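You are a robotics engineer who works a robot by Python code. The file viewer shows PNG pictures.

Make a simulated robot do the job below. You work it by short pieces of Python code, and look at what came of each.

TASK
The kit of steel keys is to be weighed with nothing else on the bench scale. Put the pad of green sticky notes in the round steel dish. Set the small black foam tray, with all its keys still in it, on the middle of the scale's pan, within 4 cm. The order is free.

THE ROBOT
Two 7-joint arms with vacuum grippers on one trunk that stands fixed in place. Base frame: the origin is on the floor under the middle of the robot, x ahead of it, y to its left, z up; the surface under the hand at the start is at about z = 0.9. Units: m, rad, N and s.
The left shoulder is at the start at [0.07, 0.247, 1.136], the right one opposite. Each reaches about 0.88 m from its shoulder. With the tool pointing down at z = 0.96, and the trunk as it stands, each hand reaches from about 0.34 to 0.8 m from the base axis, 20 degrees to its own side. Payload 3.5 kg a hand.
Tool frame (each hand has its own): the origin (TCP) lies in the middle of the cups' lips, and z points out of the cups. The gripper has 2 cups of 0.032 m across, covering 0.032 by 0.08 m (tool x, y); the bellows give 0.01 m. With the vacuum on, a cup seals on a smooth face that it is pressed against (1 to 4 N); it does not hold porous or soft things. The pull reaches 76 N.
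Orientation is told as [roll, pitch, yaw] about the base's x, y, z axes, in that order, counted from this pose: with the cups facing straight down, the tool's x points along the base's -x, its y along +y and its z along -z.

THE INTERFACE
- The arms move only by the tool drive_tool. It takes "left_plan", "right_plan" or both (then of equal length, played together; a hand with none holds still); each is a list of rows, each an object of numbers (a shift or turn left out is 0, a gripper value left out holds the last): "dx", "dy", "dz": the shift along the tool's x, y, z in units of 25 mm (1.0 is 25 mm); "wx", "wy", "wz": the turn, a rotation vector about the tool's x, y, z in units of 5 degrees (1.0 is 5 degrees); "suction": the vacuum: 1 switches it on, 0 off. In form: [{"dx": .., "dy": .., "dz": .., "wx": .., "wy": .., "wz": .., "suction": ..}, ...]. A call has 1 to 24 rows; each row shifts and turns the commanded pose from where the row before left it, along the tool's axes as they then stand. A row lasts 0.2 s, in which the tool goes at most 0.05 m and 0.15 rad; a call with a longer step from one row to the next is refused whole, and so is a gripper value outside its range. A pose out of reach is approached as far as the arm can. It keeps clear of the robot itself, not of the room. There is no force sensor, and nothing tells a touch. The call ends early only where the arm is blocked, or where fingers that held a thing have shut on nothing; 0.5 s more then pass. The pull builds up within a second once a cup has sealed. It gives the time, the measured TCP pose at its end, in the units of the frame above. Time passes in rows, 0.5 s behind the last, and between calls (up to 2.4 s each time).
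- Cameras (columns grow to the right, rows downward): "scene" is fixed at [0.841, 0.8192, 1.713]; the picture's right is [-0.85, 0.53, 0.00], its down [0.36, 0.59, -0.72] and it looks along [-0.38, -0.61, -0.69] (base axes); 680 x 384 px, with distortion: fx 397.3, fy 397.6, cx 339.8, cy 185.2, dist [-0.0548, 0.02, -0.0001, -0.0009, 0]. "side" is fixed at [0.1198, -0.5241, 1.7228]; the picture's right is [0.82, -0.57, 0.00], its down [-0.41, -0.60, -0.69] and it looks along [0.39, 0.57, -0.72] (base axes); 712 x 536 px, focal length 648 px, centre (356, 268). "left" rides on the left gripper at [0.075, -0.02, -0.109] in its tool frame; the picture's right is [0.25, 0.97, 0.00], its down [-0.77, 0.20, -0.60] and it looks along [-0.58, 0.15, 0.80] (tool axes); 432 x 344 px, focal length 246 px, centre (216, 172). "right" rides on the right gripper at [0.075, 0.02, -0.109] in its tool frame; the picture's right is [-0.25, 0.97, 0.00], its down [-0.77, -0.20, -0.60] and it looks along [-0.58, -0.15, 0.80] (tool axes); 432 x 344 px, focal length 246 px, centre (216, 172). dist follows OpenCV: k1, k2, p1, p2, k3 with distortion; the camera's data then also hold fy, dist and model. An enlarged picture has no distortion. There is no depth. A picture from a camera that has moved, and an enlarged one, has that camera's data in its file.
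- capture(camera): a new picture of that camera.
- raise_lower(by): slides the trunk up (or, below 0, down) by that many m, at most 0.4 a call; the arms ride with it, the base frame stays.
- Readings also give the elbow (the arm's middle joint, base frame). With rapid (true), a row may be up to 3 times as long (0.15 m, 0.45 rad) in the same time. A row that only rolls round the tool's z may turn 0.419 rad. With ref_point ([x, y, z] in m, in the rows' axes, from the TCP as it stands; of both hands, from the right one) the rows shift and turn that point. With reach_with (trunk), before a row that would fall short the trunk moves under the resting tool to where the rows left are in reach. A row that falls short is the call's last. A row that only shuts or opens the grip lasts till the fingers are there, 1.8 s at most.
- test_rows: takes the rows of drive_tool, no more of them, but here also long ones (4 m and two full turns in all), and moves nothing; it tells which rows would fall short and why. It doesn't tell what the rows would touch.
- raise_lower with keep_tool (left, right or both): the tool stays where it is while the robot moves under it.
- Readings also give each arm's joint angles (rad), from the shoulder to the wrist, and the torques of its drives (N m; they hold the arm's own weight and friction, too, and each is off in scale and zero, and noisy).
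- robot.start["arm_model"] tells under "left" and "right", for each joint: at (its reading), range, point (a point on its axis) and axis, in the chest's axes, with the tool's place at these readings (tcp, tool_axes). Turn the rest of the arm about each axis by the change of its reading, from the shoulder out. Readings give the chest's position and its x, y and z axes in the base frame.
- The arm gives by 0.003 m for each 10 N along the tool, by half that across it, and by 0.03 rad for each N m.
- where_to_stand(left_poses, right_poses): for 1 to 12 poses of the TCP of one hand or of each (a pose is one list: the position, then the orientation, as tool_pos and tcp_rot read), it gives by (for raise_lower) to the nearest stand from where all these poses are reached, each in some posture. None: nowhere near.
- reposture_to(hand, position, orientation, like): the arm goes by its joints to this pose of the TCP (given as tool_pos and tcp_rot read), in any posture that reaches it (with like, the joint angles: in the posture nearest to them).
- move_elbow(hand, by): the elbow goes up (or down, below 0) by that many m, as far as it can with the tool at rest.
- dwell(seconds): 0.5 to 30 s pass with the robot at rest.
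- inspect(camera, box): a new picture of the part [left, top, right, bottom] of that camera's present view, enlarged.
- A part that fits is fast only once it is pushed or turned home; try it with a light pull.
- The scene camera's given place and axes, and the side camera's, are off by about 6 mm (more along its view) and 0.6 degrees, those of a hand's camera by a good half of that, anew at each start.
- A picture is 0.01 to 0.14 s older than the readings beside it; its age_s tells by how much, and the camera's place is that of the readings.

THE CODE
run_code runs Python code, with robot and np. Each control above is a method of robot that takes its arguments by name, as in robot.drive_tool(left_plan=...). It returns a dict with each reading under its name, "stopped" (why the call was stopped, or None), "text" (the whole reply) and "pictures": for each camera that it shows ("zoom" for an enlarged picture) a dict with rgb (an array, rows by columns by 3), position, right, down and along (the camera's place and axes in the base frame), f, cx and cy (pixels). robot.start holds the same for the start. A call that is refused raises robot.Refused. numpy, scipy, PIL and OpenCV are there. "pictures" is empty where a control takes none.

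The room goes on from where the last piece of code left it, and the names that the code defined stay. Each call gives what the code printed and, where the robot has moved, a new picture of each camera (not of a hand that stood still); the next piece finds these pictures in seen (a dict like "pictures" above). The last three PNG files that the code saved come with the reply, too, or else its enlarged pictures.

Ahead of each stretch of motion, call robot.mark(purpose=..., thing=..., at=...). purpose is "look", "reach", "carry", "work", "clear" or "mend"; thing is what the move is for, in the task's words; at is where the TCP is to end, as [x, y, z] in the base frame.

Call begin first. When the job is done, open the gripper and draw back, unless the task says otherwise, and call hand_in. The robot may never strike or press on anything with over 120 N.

Request:
begin()

```text
The code runs in /workdir/runs/start0.
clock: 0.0
left_tool_pos: [0.4903, 0.3973, 1.1272]
left_tcp_rot: [-0.001, 0.001, -0.002]
left_joint angles: [2.782, 0.007, -0.49, 1.78, -0.307, -1.016, -0.201]
left_joint torques: [13.34, -3.12, -1.35, -7.25, 0.0, -0.05, -0.04]
left_elbow: [0.2223, 0.2622, 1.4591]
right_tool_pos: [0.5659, -0.0829, 1.1957]
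right_tcp_rot: [0.001, -0.001, -0.001]
right_joint angles: [2.56, -0.093, 0.632, 1.196, 1.051, -1.265, -0.443]
right_joint torques: [17.45, 6.13, 2.2, -6.1, 0.03, -0.01, -0.05]
right_elbow: [0.2827, -0.196, 1.4166]
trunk travel left (down, up): [-0.632, 0.208]
chest position: [0.0006, 0.0001, 1.1347]
chest axes: [[1.0, -0.0002, -0.0001], [0.0002, 1.0, -0.0001], [0.0001, 0.0001, 1.0]]
at 0 s; pictures: scene, right, left, side
```

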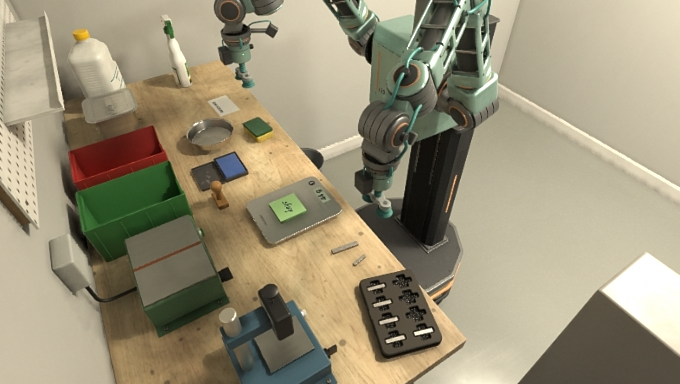

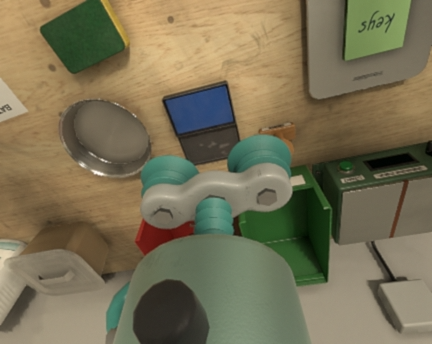

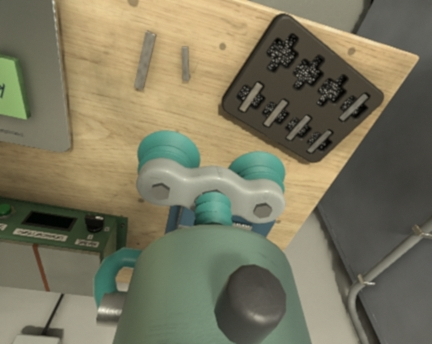

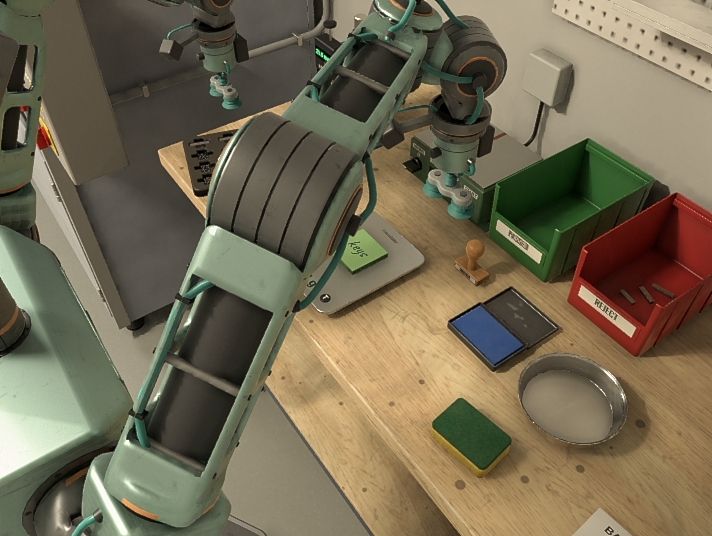

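```python
from PIL import Image
print(robot.start.keys())
for k,v in robot.start['pictures'].items():
    print(k,{a:b for a,b in v.items() if a!='rgb'})
print(robot.start['arm_model'])
z1=robot.inspect(camera='left',box=[210,5,400,175])
z2=robot.inspect(camera='scene',box=[320,230,470,370])
z3=robot.inspect(camera='scene',box=[235,165,355,255])
print(z1['text'])
print({a:b for a,b in z1['pictures']['zoom'].items() if a!='rgb'}, z1['pictures']['zoom']['rgb'].shape)
```

```text
dict_keys(['stopped', 'text', 'clock', 'left_tool_pos', 'left_tcp_rot', 'left_joint angles', 'left_joint torques', 'left_elbow', 'right_tool_pos', 'right_tcp_rot', 'right_joint angles', 'right_joint torques', 'right_elbow', 'trunk travel left (down, up)', 'chest position', 'chest axes', 'pictures', 'arm_model'])
scene {'position': array([0.841 , 0.8192, 1.713 ]), 'right': array([-0.85  ,  0.5267,  0.    ]), 'down': array([ 0.3646,  0.5884, -0.7217]), 'along': array([-0.3801, -0.6135, -0.6922]), 'f': 397.3, 'cx': 339.8, 'cy': 185.2, 'fy': 397.6, 'dist': array([-0.0548,  0.02  , -0.0001, -0.0009,  0.    ]), 'model': 'radial', 'age_s': 0.088}
right {'position': array([ 0.4905, -0.0631,  1.3055]), 'right': array([0.2526, 0.9676, 0.0012]), 'down': array([ 0.7718, -0.2022,  0.6027]), 'along': array([ 0.5835, -0.1514, -0.7979]), 'f': 246.2, 'cx': 216.0, 'cy': 172.0, 'age_s': 0.021}
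left {'position': array([0.416 , 0.379 , 1.2355]), 'right': array([-2.525e-01,  9.676e-01,  6.000e-04]), 'down': array([0.7717, 0.201 , 0.6033]), 'along': array([ 0.5837,  0.1528, -0.7975]), 'f': 246.2, 'cx': 216.0, 'cy': 172.0, 'age_s': 0.05}
side {'position': array([ 0.1198, -0.5241,  1.7228]), 'right': array([ 0.8212, -0.5706,  0.    ]), 'down': array([-0.4137, -0.5954, -0.6887]), 'along': array([ 0.393 ,  0.5656, -0.725 ]), 'f': 647.5, 'cx': 356.0, 'cy': 268.0, 'age_s': 0.083}
{'left': {'at': [2.78136, 0.00733, -0.48991, 1.78093, -0.30788, -1.01526, -0.20124], 'range': [[-1.15192, 2.96706], [-0.40143, 2.56563], [-2.56563, 2.56563], [0.03491, 2.51327], [-1.46608, 1.46608], [-2.00713, 2.00713], [-3.00197, 3.00197]], 'point': [[0.0698, 0.1741, 0.0001], [0.0698, 0.2466, 0.0001], [0.1076, 0.2474, 0.1004], [0.2213, 0.2638, 0.3247], [0.4251, 0.3845, 0.2224], [0.4898, 0.3977, 0.1815], [0.4898, 0.3977, 0.1265]], 'axis': [[0.0, -1.0, -0.0001], [-0.9359, 0.0, 0.3524], [-0.3523, -0.0073, -0.9358], [-0.4426, 0.8824, 0.1598], [0.5166, 0.1053, 0.8497], [0.1998, -0.9798, 0.0], [-0.0001, -0.0001, 1.0]], 'slides': [False, False, False, False, False, False, False], 'tcp': [0.4898, 0.3977, -0.0085], 'tool_axes': [[-1.0, 0.0002, -0.0001], [0.0002, 1.0, 0.0001], [0.0001, 0.0001, -1.0]]}, 'right': {'at': [2.56127, -0.09215, 0.63251, 1.19625, 1.05139, -1.26449, -0.44262], 'range': [[-1.15192, 2.96706], [-0.40143, 2.56563], [-2.56563, 2.56563], [0.03491, 2.51327], [-1.46608, 1.46608], [-2.00713, 2.00713], [-3.00197, 3.00197]], 'point': [[0.0698, -0.1743, 0.0001], [0.0698, -0.2468, 0.0001], [0.1283, -0.237, 0.0893], [0.2849, -0.1957, 0.2824], [0.4981, -0.0508, 0.2739], [0.5651, -0.0826, 0.2504], [0.5651, -0.0825, 0.1954]], 'axis': [[0.0, -1.0, -0.0001], [0.8363, 0.0001, -0.5482], [0.5459, 0.0919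, 0.8328], [-0.535, 0.8031, 0.2621], [-0.2722, 0.1298, -0.9534], [-0.4287, -0.9035, -0.0006], [0.0002, 0.0006, -1.0]], 'slides': [False, False, False, False, False, False, False], 'tcp': [0.5651, -0.0825, 0.0604], 'tool_axes': [[-1.0, 0.0003, -0.0002], [0.0003, 1.0, 0.0006], [0.0002, 0.0006, -1.0]]}}
2.02 times; it has an f, cx and cy of its own
{'position': array([0.416 , 0.379 , 1.2355]), 'right': array([-2.525e-01,  9.676e-01,  6.000e-04]), 'down': array([0.7717, 0.201 , 0.6033]), 'along': array([ 0.5837,  0.1528, -0.7975]), 'f': 498.1, 'cx': 35.9, 'cy': 337.9, 'age_s': 0.05} (344, 432, 3)
at 0 s; pictures: 002_zoom.png, 003_zoom.png, 004_zoom.png
```

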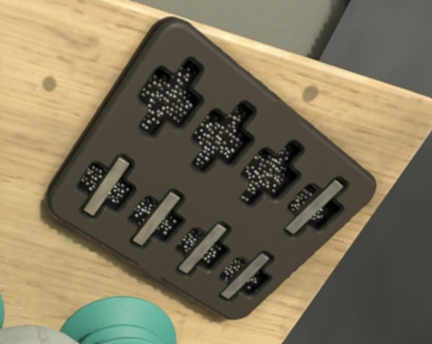

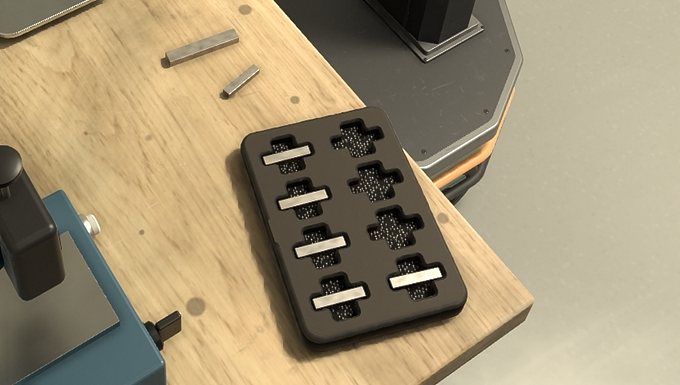

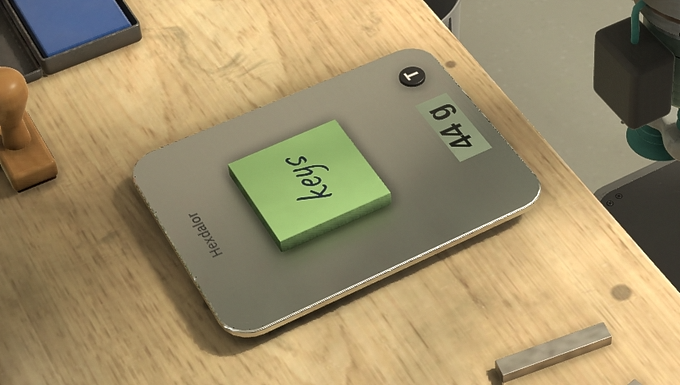

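```python
import cv2
P0=robot.start['pictures']
def zoom(cam,box,name=None,scale=2):
    z=robot.inspect(camera=cam,box=box)['pictures']['zoom']
    if name:
        im=Image.fromarray(z['rgb']); im=im.resize((im.width*scale,im.height*scale),Image.LANCZOS); im.save(name)
    return z
def ray(p,u,v):
    fy=p.get('fy',p['f'])
    x=(u-p['cx'])/p['f']; y=(v-p['cy'])/fy
    if 'dist' in p and p['dist'] is not None:
        K=np.array([[p['f'],0,p['cx']],[0,fy,p['cy']],[0,0,1]])
        x,y=cv2.undistortPoints(np.array([[[u,v]]],float),K,np.array(p['dist'],float))[0,0]
    d=np.array(p['along'])+x*np.array(p['right'])+y*np.array(p['down'])
    return np.array(p['position']),d/np.linalg.norm(d)
def onz(p,u,v,z):
    o,d=ray(p,u,v); return o+d*(z-o[2])/d[2]
def tri(*obs):
    A=np.zeros((3,3));b=np.zeros(3);R=[]
    for p,u,v in obs:
        o,d=ray(p,u,v);M=np.eye(3)-np.outer(d,d);A+=M;b+=M@o;R.append((o,M))
    x=np.linalg.solve(A,b)
    return x,[round(float(np.linalg.norm(M@(x-o))),4) for o,M in R]
def proj(p,X):
    X=np.asarray(X,float)-p['position']
    z=X@p['along'];x=X@p['right']/z;y=X@p['down']/z
    if 'dist' in p and p['dist'] is not None:
        k1,k2,p1,p2,k3=p['dist'];r=x*x+y*y;s=1+k1*r+k2*r*r+k3*r**3
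        x,y=x*s+2*p1*x*y+p2*(r+2*x*x),y*s+p1*(r+2*y*y)+2*p2*x*y
    return np.stack([p['cx']+p['f']*x,p['cy']+p.get('fy',p['f'])*y],-1)
def ortho(p,x0,x1,y0,y1,z,res=0.00025,name=None,grid=0.02):
    # up = +x, left = +y
    xs=np.arange(x1,x0,-res);ys=np.arange(y1,y0,-res)
    X,Y=np.meshgrid(xs,ys,indexing='ij')
    uv=proj(p,np.stack([X,Y,np.full_like(X,z)],-1)).astype(np.float32)
    im=cv2.remap(p['rgb'],uv[...,0]-0.5,uv[...,1]-0.5,cv2.INTER_CUBIC)
    im=np.ascontiguousarray(im)
    if grid:
        for gx in np.arange(np.ceil(x0/grid)*grid,x1,grid):
            r=int((x1-gx)/res);cv2.line(im,(0,r),(10,r),(255,0,0),1);cv2.putText(im,'%.2f'%gx,(12,r+4),0,0.4,(255,0,0),1)
            for gy in np.arange(np.ceil(y0/grid)*grid,y1,grid):
                cv2.circle(im,(int((y1-gy)/res),r),1,(255,0,0),-1)
        for gy in np.arange(np.ceil(y0/grid)*grid,y1,grid):
            c=int((y1-gy)/res);cv2.line(im,(c,0),(c,10),(255,0,0),1);cv2.putText(im,'%.2f'%gy,(c-14,22),0,0.4,(255,0,0),1)
    if name: Image.fromarray(im).save(name)
    return im
zl=zoom('left',[210,5,400,175],'a.png')
zs=zoom('scene',[340,260,460,365],'b.png')
zd=zoom('side',[150,110,270,210],'c.png')
```

```text
at 0 s; pictures: a.png, b.png, c.png
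```

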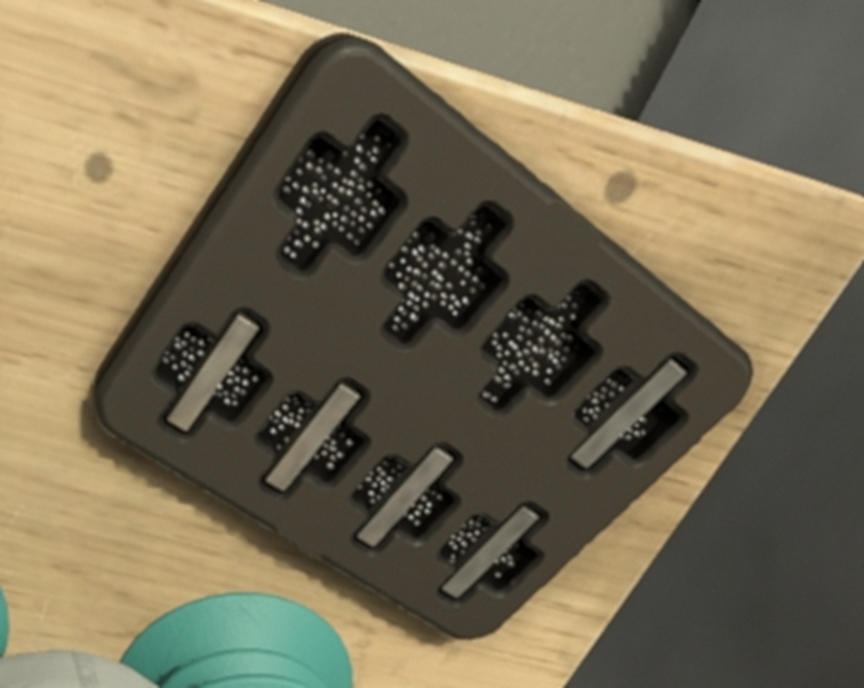

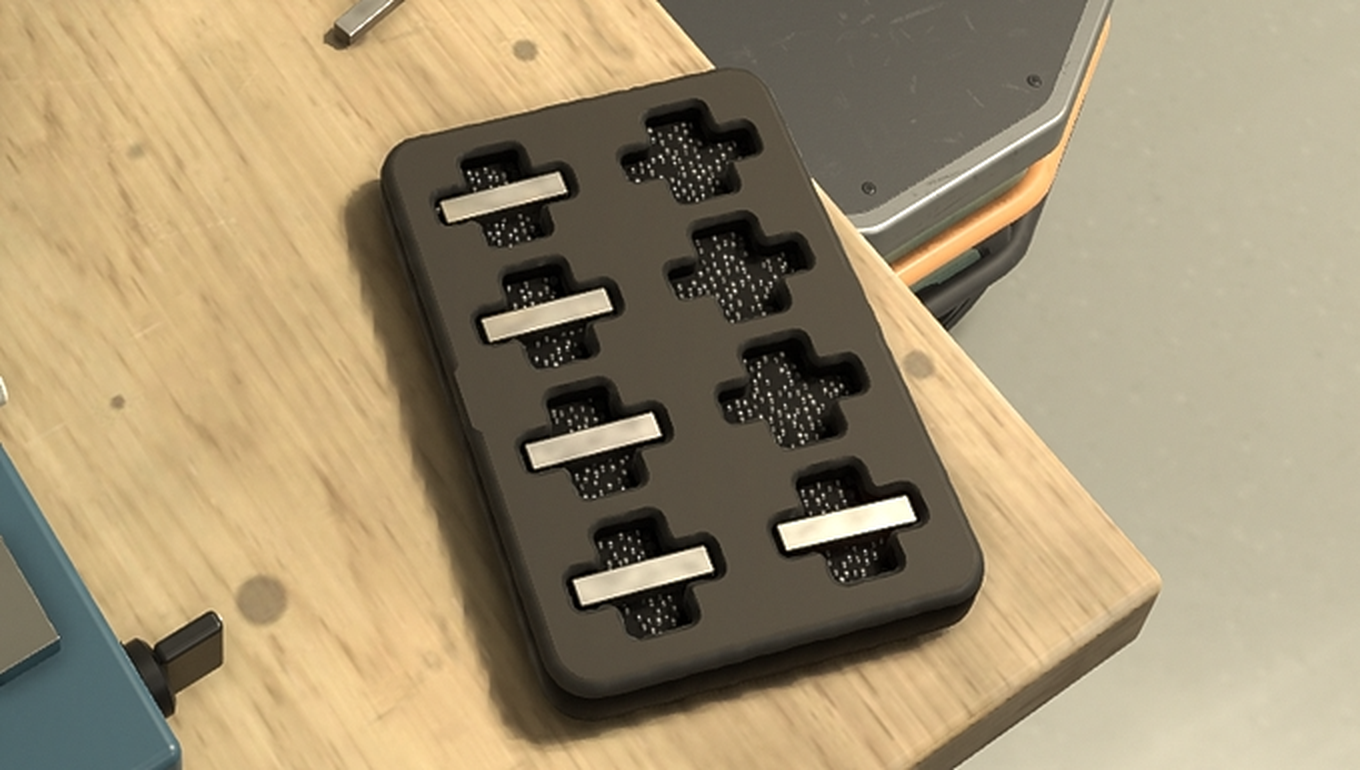

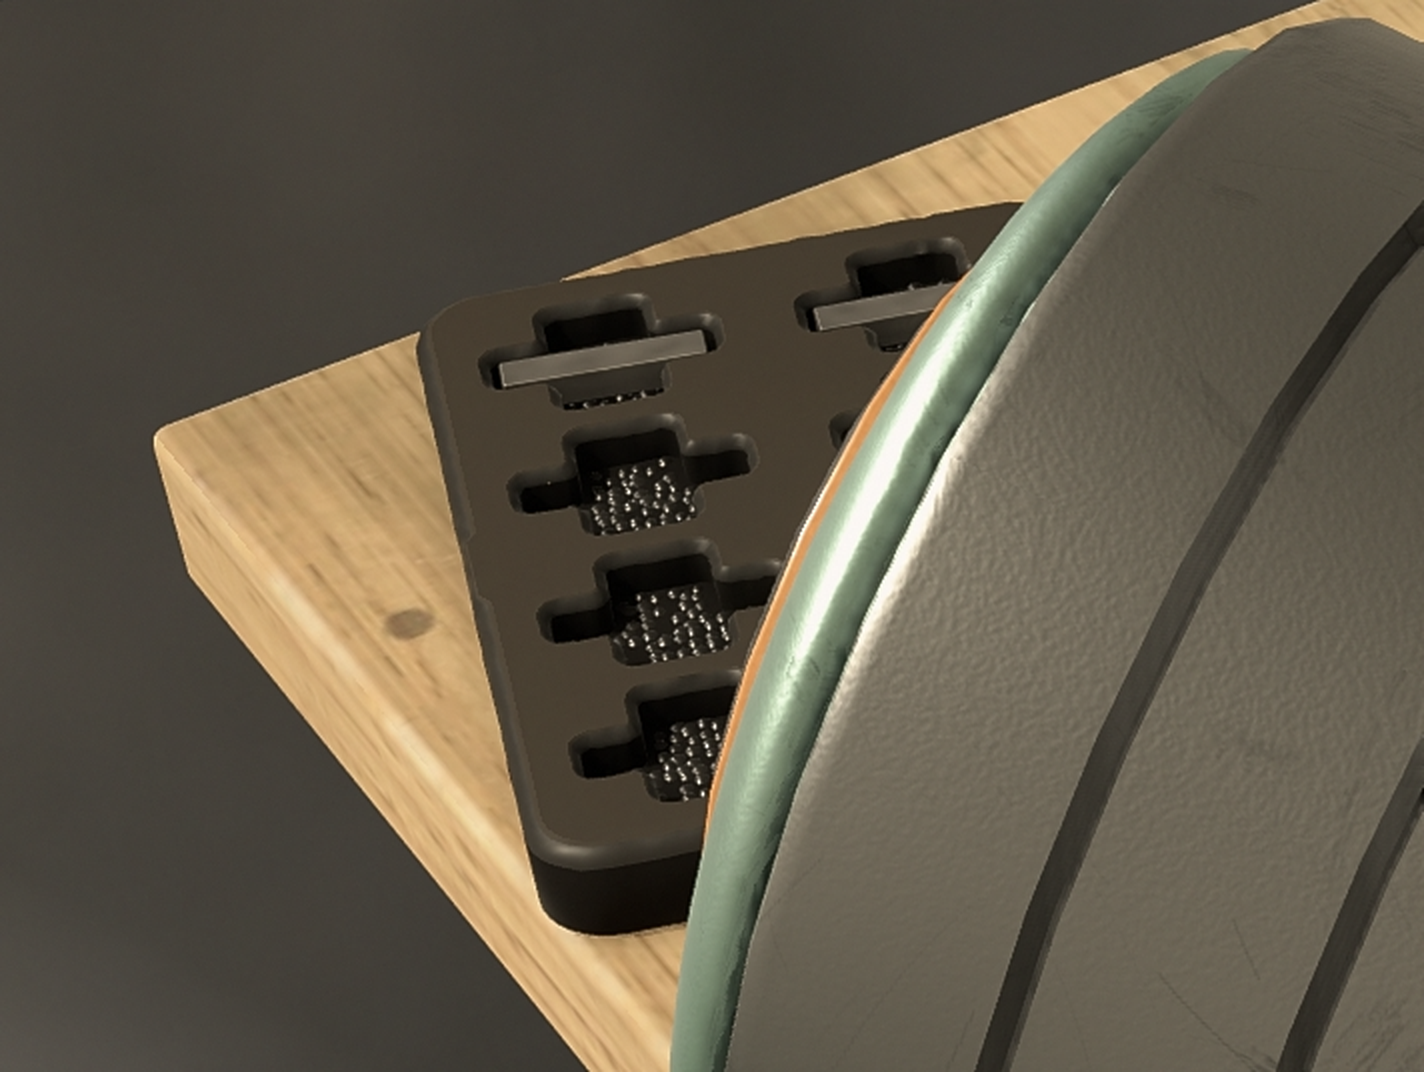

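```python
h=lambda p,u,v:(p,u/2,v/2)
print('key',tri(h(zl,629,413),h(zs,847,523),h(zd,602,358)))
print('key',tri(h(zl,629,413),h(zs,847,523)))
print('knot',tri(h(zl,621,187),h(zs,918,364),h(zd,408,624)))
print('knot',tri(h(zl,621,187),h(zs,918,364)))
print('knot2',tri(h(zl,98,167),h(zs,525,50)))
print('corner',tri(h(zs,1160,585),h(zd,157,433)))
print('key1',tri(h(zl,213,372),h(zs,503,198)))
print('key2',tri(h(zl,313,436),h(zs,547,315)))
print('key3',tri(h(zl,405,496),h(zs,594,441)))
print('key4',tri(h(zl,490,552),h(zs,642,576)))
ortho(zs,0.38,0.60,0.42,0.68,0.925,name='a.png');
ortho(zl,0.38,0.60,0.42,0.68,0.925,name='b.png');
```

```text
key (array([0.49241636, 0.58701824, 0.92118939]), [0.0028, 0.0016, 0.0027])
key (array([0.49302941, 0.58749138, 0.92513325]), [0.0007, 0.0007])
knot (array([0.43326454, 0.55453402, 0.90356971]), [0.0037, 0.0024, 0.0031])
knot (array([0.43468477, 0.55508081, 0.90939555]), [0.0012, 0.0012])
knot2 (array([0.46978363, 0.40078499, 0.91224914]), [0.0004, 0.0004])
corner (array([0.41701883, 0.64232475, 0.89882339]), [0.0018, 0.0018])
key1 (array([0.51482293, 0.45022479, 0.92715372]), [0.0009, 0.0009])
key2 (array([0.52689955, 0.48970988, 0.92628967]), [0.0006, 0.0006])
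key3 (array([0.53928901, 0.52946129, 0.92546813]), [0.0002, 0.0002])
key4 (array([0.55209121, 0.56915509, 0.92478669]), [0.0001, 0.0001])
at 0 s; pictures: a.png, b.png
```

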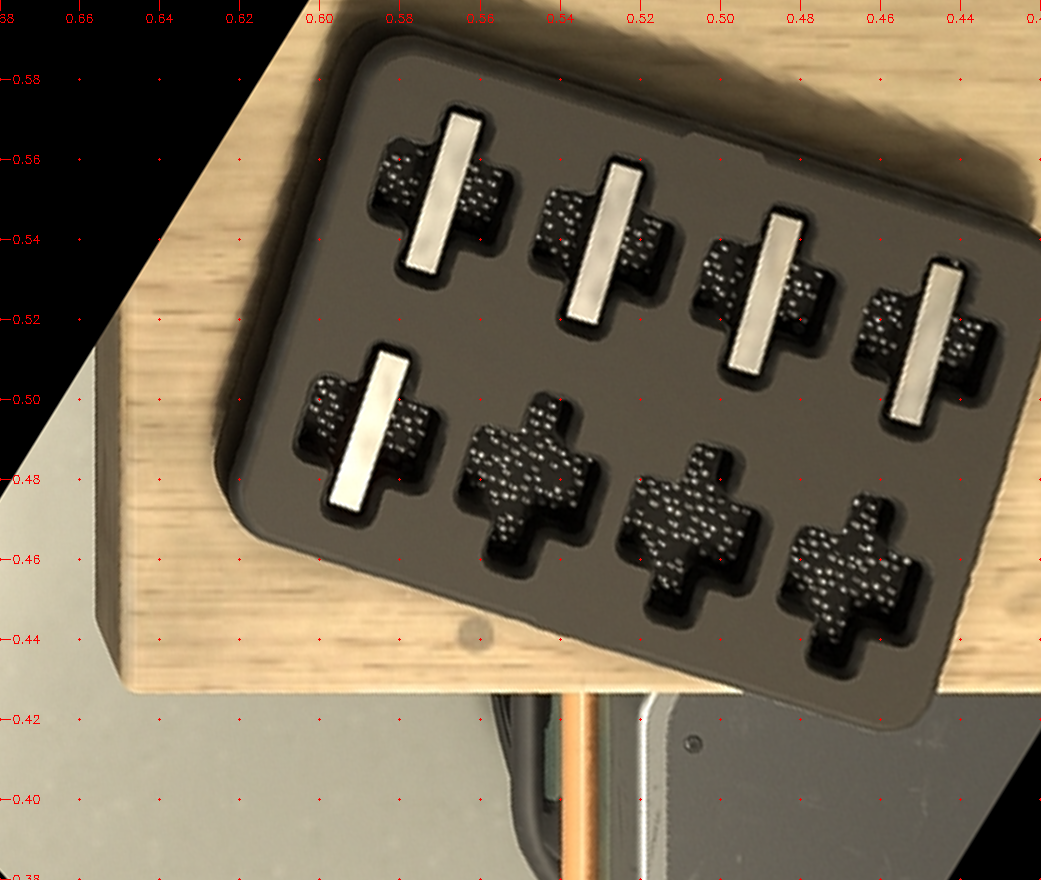

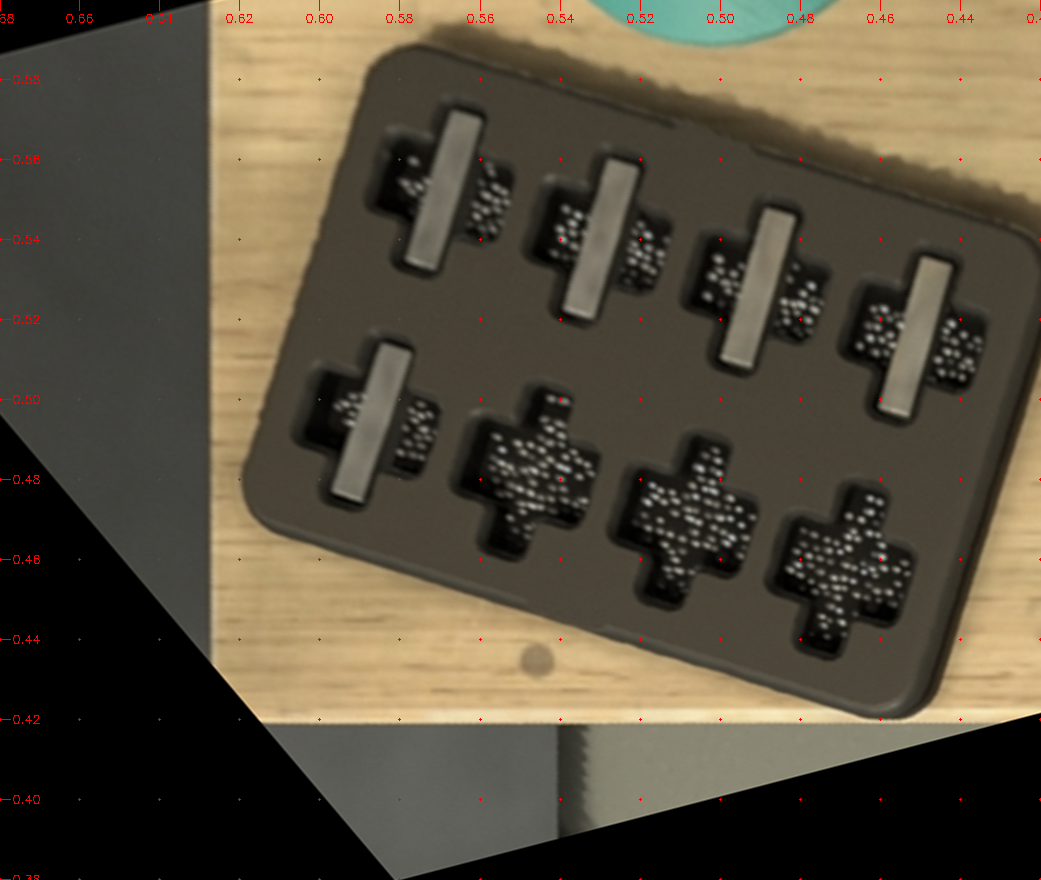

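```python
s2=zoom('scene',[235,165,355,255],'a.png')
d2=zoom('side',[295,200,435,320],'b.png')
r2=zoom('right',[292,0,432,112],'c.png')
```

```text
at 0 s; pictures: a.png, b.png, c.png
```

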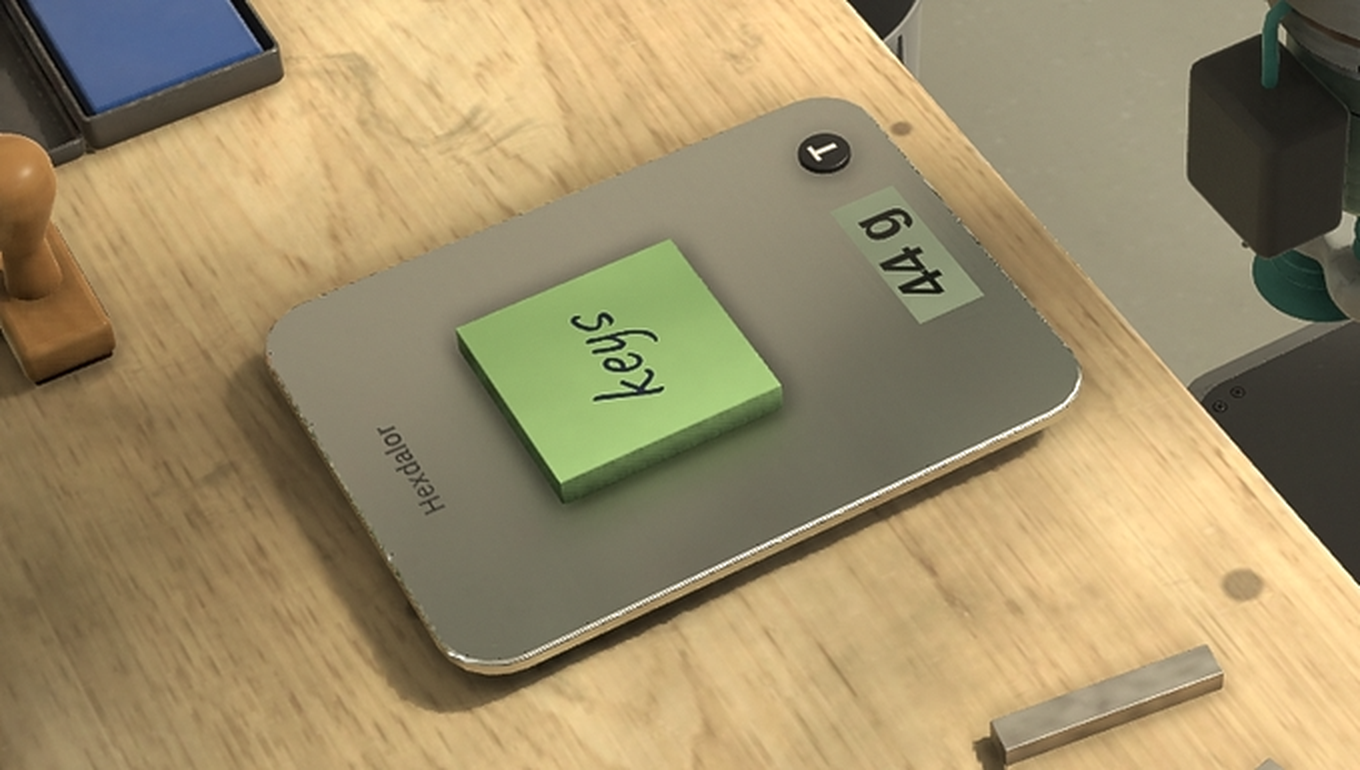

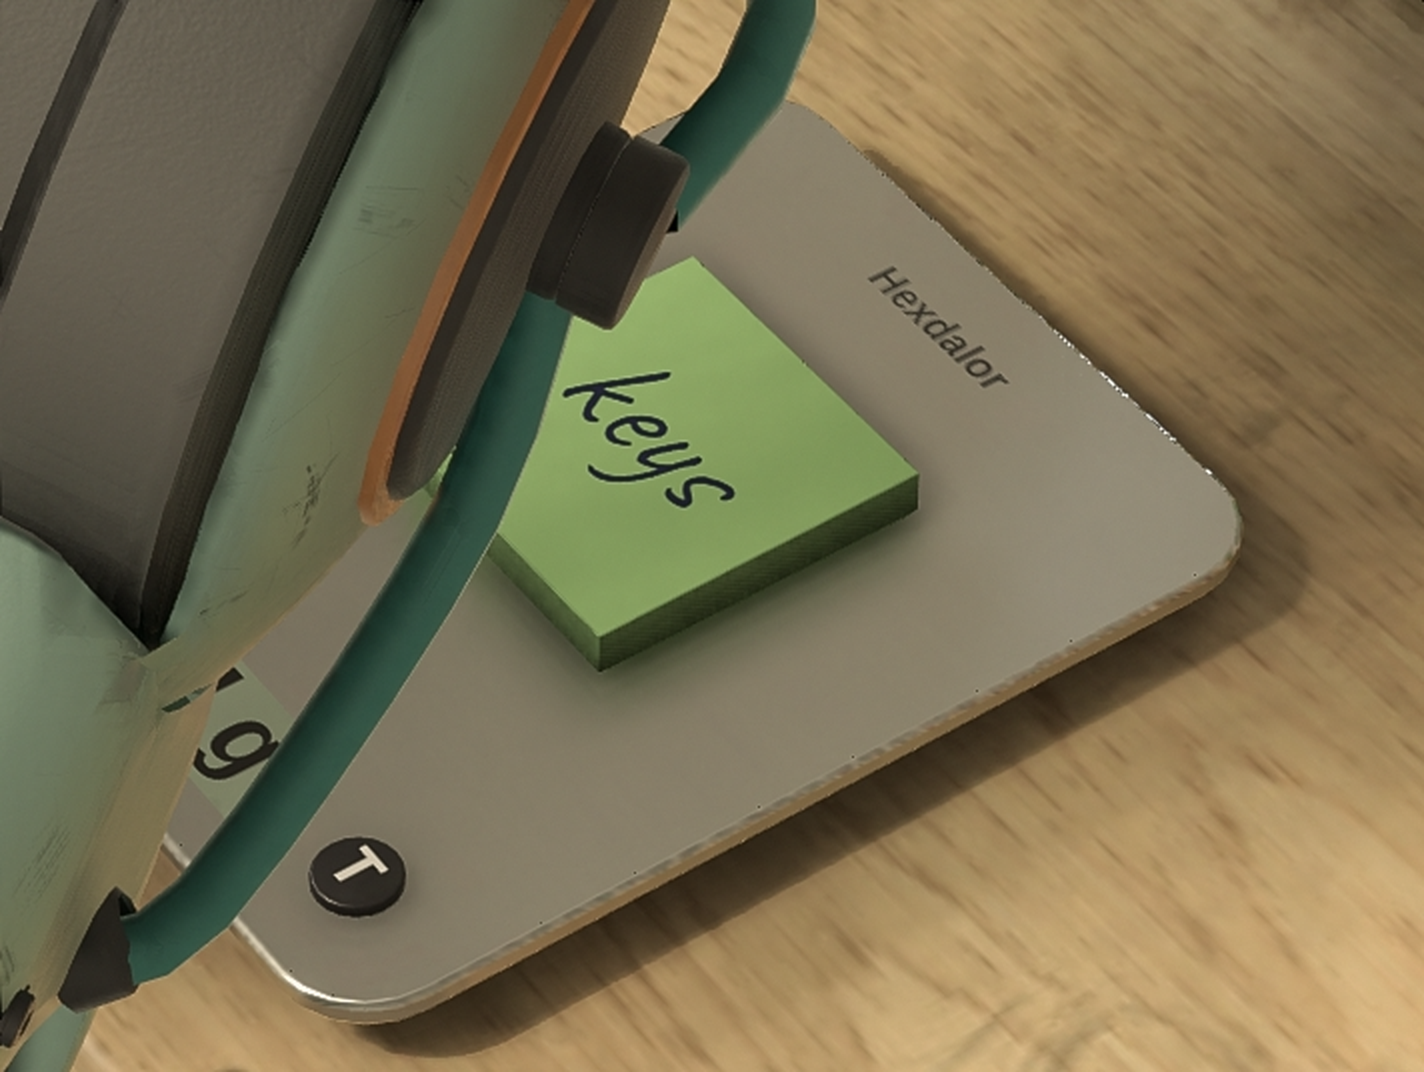

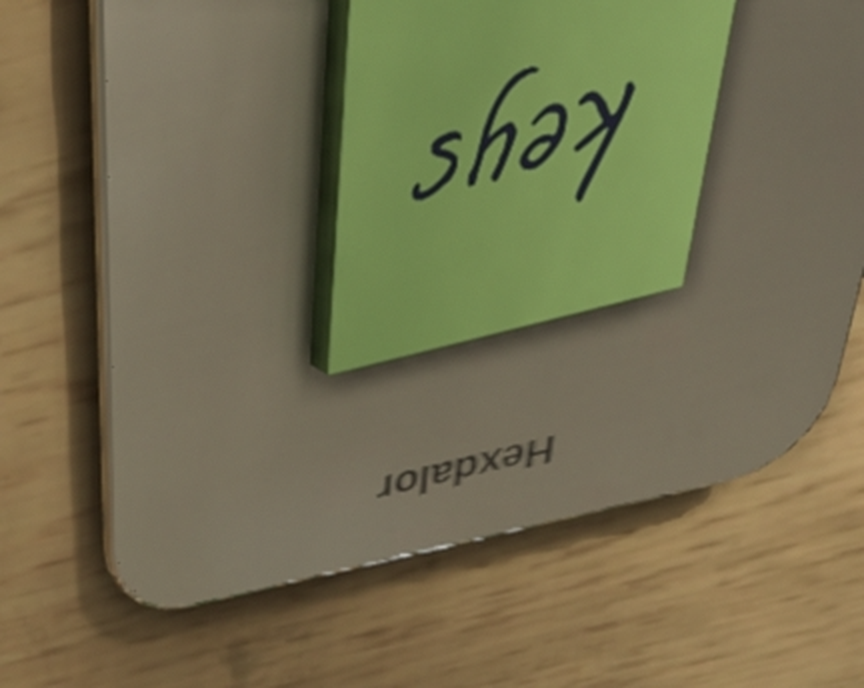

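```python
s3=zoom('scene',[160,100,280,170],'a.png')
d3=zoom('side',[500,340,645,460],'b.png')
r3=zoom('right',[40,85,170,190],'c.png')
```

```text
at 0 s; pictures: a.png, b.png, c.png
```

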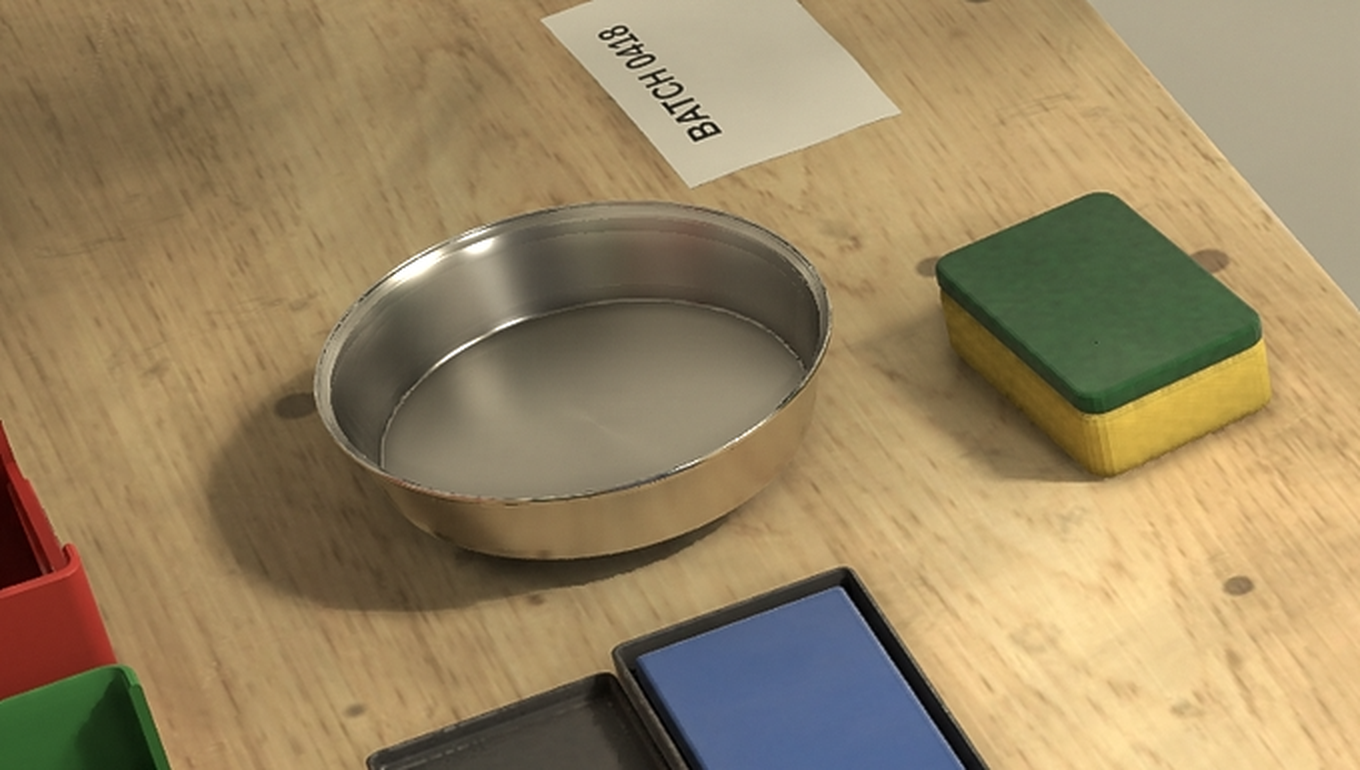

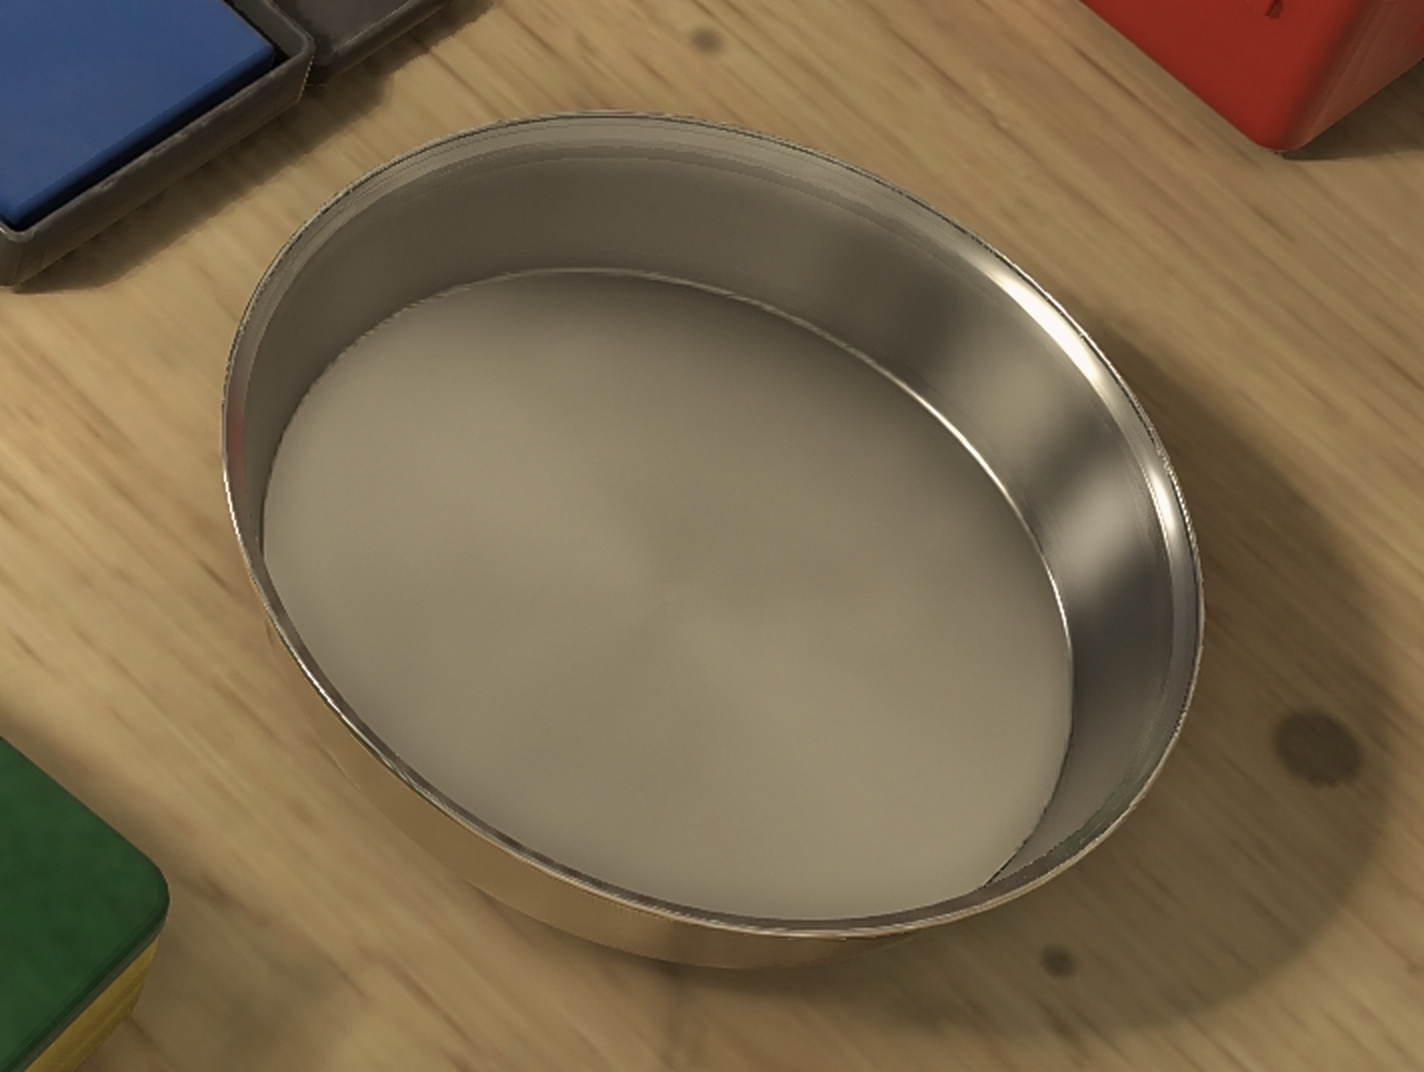

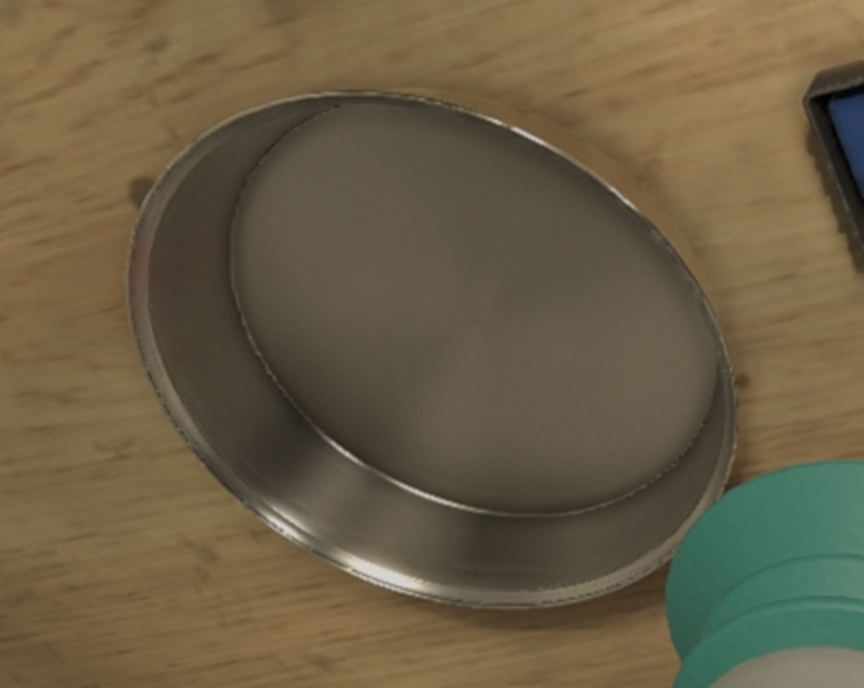

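```python
np.set_printoptions(precision=4,suppress=True)
print('pad far-left',tri(h(s2,561,483),h(d2,693,257),h(r2,683,286)))
print('pad far-right',tri(h(s2,456,328),h(d2,918,474),h(r2,329,374)))
print('pad near-right',tri(h(s2,671,239),h(d2,599,637)))
print('pad far-right bottom',tri(h(s2,459,347),h(d2,917,509),h(r2,311,364)))
print('T',tri(h(s2,824,151),h(d2,358,872)))
print('dish c',tri(h(s3,590,415),h(d3,668,597),h(r3,478,322)))
print('small knot',tri(h(s3,536,599),h(r3,741,381)))
l2=zoom('left',[0,20,130,160],'a.png')
ortho(s2,0.42,0.70,0.04,0.32,0.925,res=0.0003,name='b.png');
ortho(d3,0.50,0.74,-0.40,-0.16,0.905,res=0.0003,name='c.png');
```

```text
pad far-left (array([0.6154, 0.1652, 0.9345]), [0.0008, 0.0029, 0.0032])
pad far-right (array([0.6152, 0.09  , 0.9351]), [0.0007, 0.0027, 0.0027])
pad near-right (array([0.5382, 0.0883, 0.9341]), [0.0002, 0.0002])
pad far-right bottom (array([0.6151, 0.0896, 0.9259]), [0.0008, 0.0027, 0.0027])
T (array([0.4725, 0.0709, 0.9267]), [0.0001, 0.0001])
dish c (array([ 0.6463, -0.2933,  0.9225]), [0.0037, 0.0012, 0.0028])
small knot (array([ 0.6867, -0.2368,  0.9095]), [0.0014, 0.0014])
at 0 s; pictures: a.png, b.png, c.png
```

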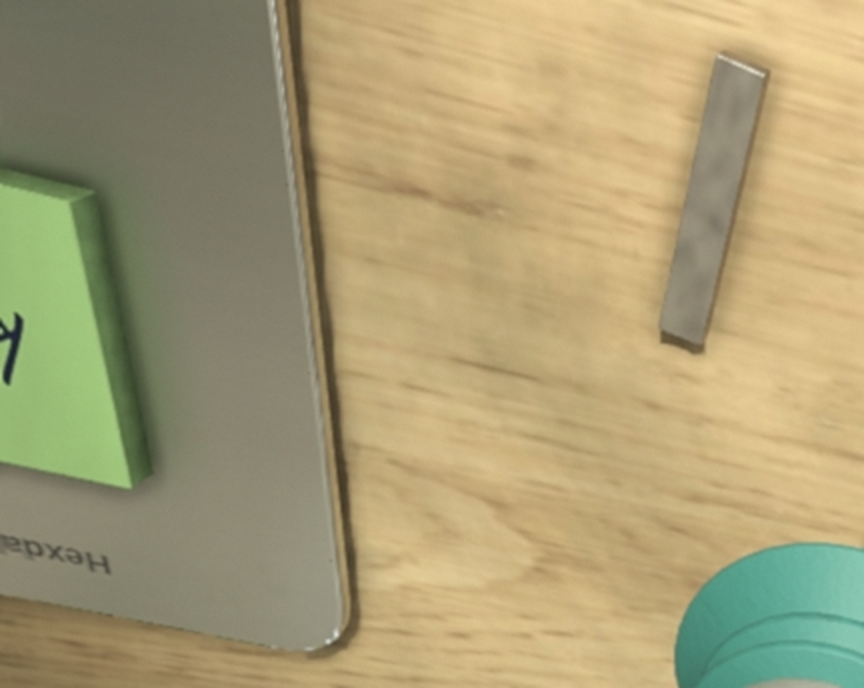

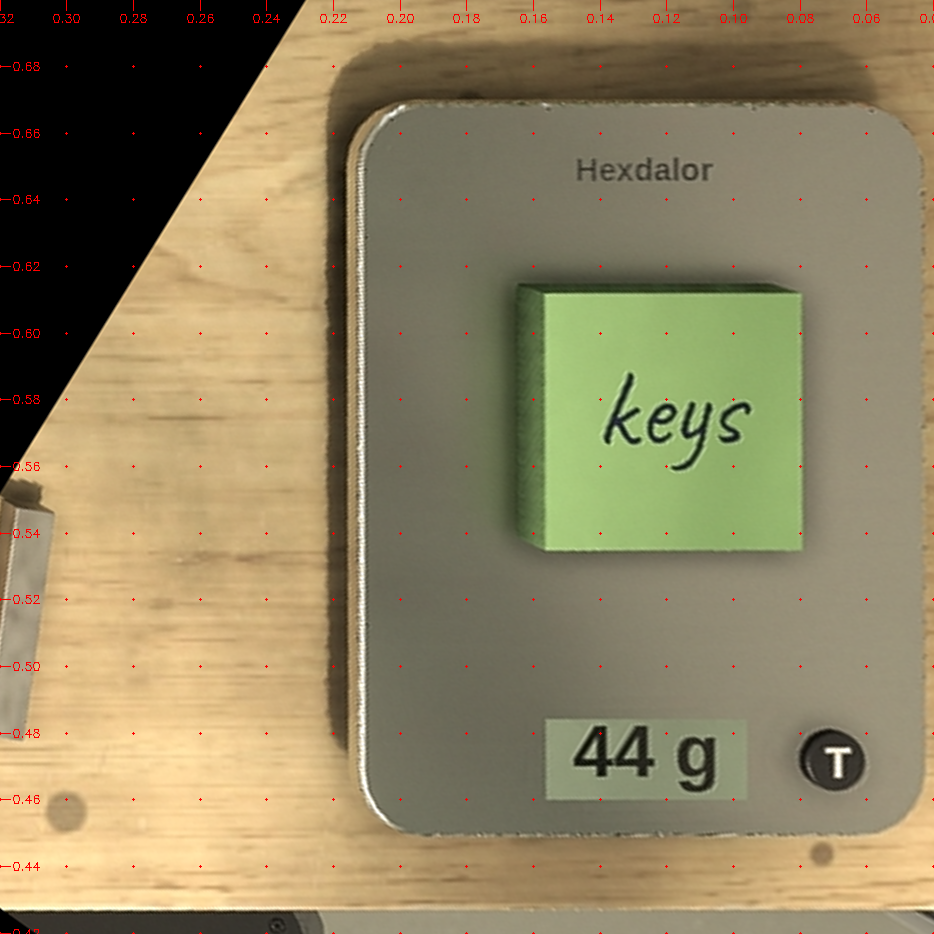

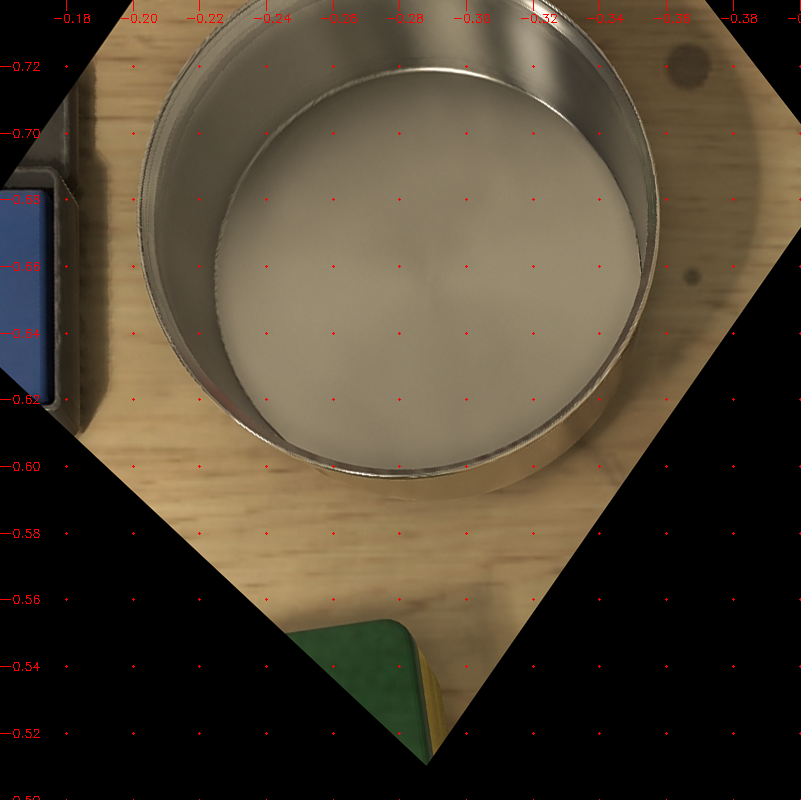

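```python
from scipy.spatial.transform import Rotation as Rot
from scipy.optimize import least_squares
R0=np.diag([-1.,1,-1])
def Rof(rpy): return Rot.from_euler('xyz',rpy).as_matrix()@R0
cmd={'left':(np.array(robot.start['left_tool_pos']),0.0),'right':(np.array(robot.start['right_tool_pos']),0.0)}
def rows(hand,poses,suc=None):
    p,y=cmd[hand];out=[]
    for i,(q,w) in enumerate(poses):
        R=Rof([0,0,y]);d=R.T@(np.array(q)-p)/0.025
        r={'dx':float(d[0]),'dy':float(d[1]),'dz':float(d[2]),'wz':float(-np.degrees(w-y)/5)}
        if suc and i in suc: r['suction']=suc[i]
        out.append(r);p=np.array(q);y=w
    return out
def bez(hand,ctrl,yaw,n):
    p,y=cmd[hand];C=np.array([p]+[np.array(c,float) for c in ctrl])
    from math import comb
    t=np.linspace(0,1,400);m=len(C)-1
    B=sum(comb(m,k)*((1-t)**(m-k)*t**k)[:,None]*C[k] for k in range(m+1))
    L=np.r_[0,np.cumsum(np.linalg.norm(np.diff(B,axis=0),axis=1))]
    out=[]
    for i in range(1,n+1):
        s=0.5-0.5*np.cos(np.pi*i/n)
        out.append((np.array([np.interp(s*L[-1],L,B[:,k]) for k in range(3)]),y+(yaw-y)*s))
    return out
log=[]
def go(left=None,right=None,lsuc=None,rsuc=None,test=False):
    kw={}
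    if left: kw['left_plan']=rows('left',left,lsuc)
    if right: kw['right_plan']=rows('right',right,rsuc)
    if test:
        r=robot.test_rows(**kw);print(r['text']);return r
    r=robot.drive_tool(**kw);log.append(r)
    if left: cmd['left']=left[-1]
    if right: cmd['right']=right[-1]
    print(r['text']);print('stopped',r['stopped'],'cmd',cmd)
    return r
Rp=bez('right',[[0.575,0.10,1.13],[0.577,0.127,0.99]],np.radians(45),11)
Lp=bez('left',[[0.505,0.52,1.09],[0.510,0.538,0.985]],np.radians(-17.4),11)
go(left=Lp,right=Rp,test=True)
print(robot.where_to_stand(right_poses=[[0.577,0.127,0.93,0,0,0.785],[0.655,-0.29,0.91,0,0,0.785],[0.655,-0.29,1.0,0,0,0.785]],left_poses=[[0.51,0.538,0.92,0,0,-0.3],[0.57,0.148,0.94,0,0,0]])['text'])
print(tri(h(l2,132,489),h(r2,683,286)))
a=ortho(r3,0.55,0.76,-0.40,-0.18,0.905,res=0.0003);b=ortho(s3,0.55,0.76,-0.40,-0.18,0.905,res=0.0003)
Image.fromarray(np.hstack([a,b])).save('a.png')
cl=zoom('left',[125,115,300,235],'b.png',3);cr=zoom('right',[130,120,305,240],'c.png',3)
```

```text
right hand would fall short: row 5, 6, 7, 8 (row 5: the arm would meet the robot's body; short by 0.011 m and 0.035 rad; no clear posture reaches the last pose from here; it does with the tool turned by [0.192, 0.192, 0.0] rad about the base axes; with reach_with the robot looks for a place from which the rows are in reach)
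by: None
(array([0.6195, 0.1697, 0.9295]), [0.0009, 0.0009])
at 0 s; pictures: scene, side, a.png, b.png, c.png
```

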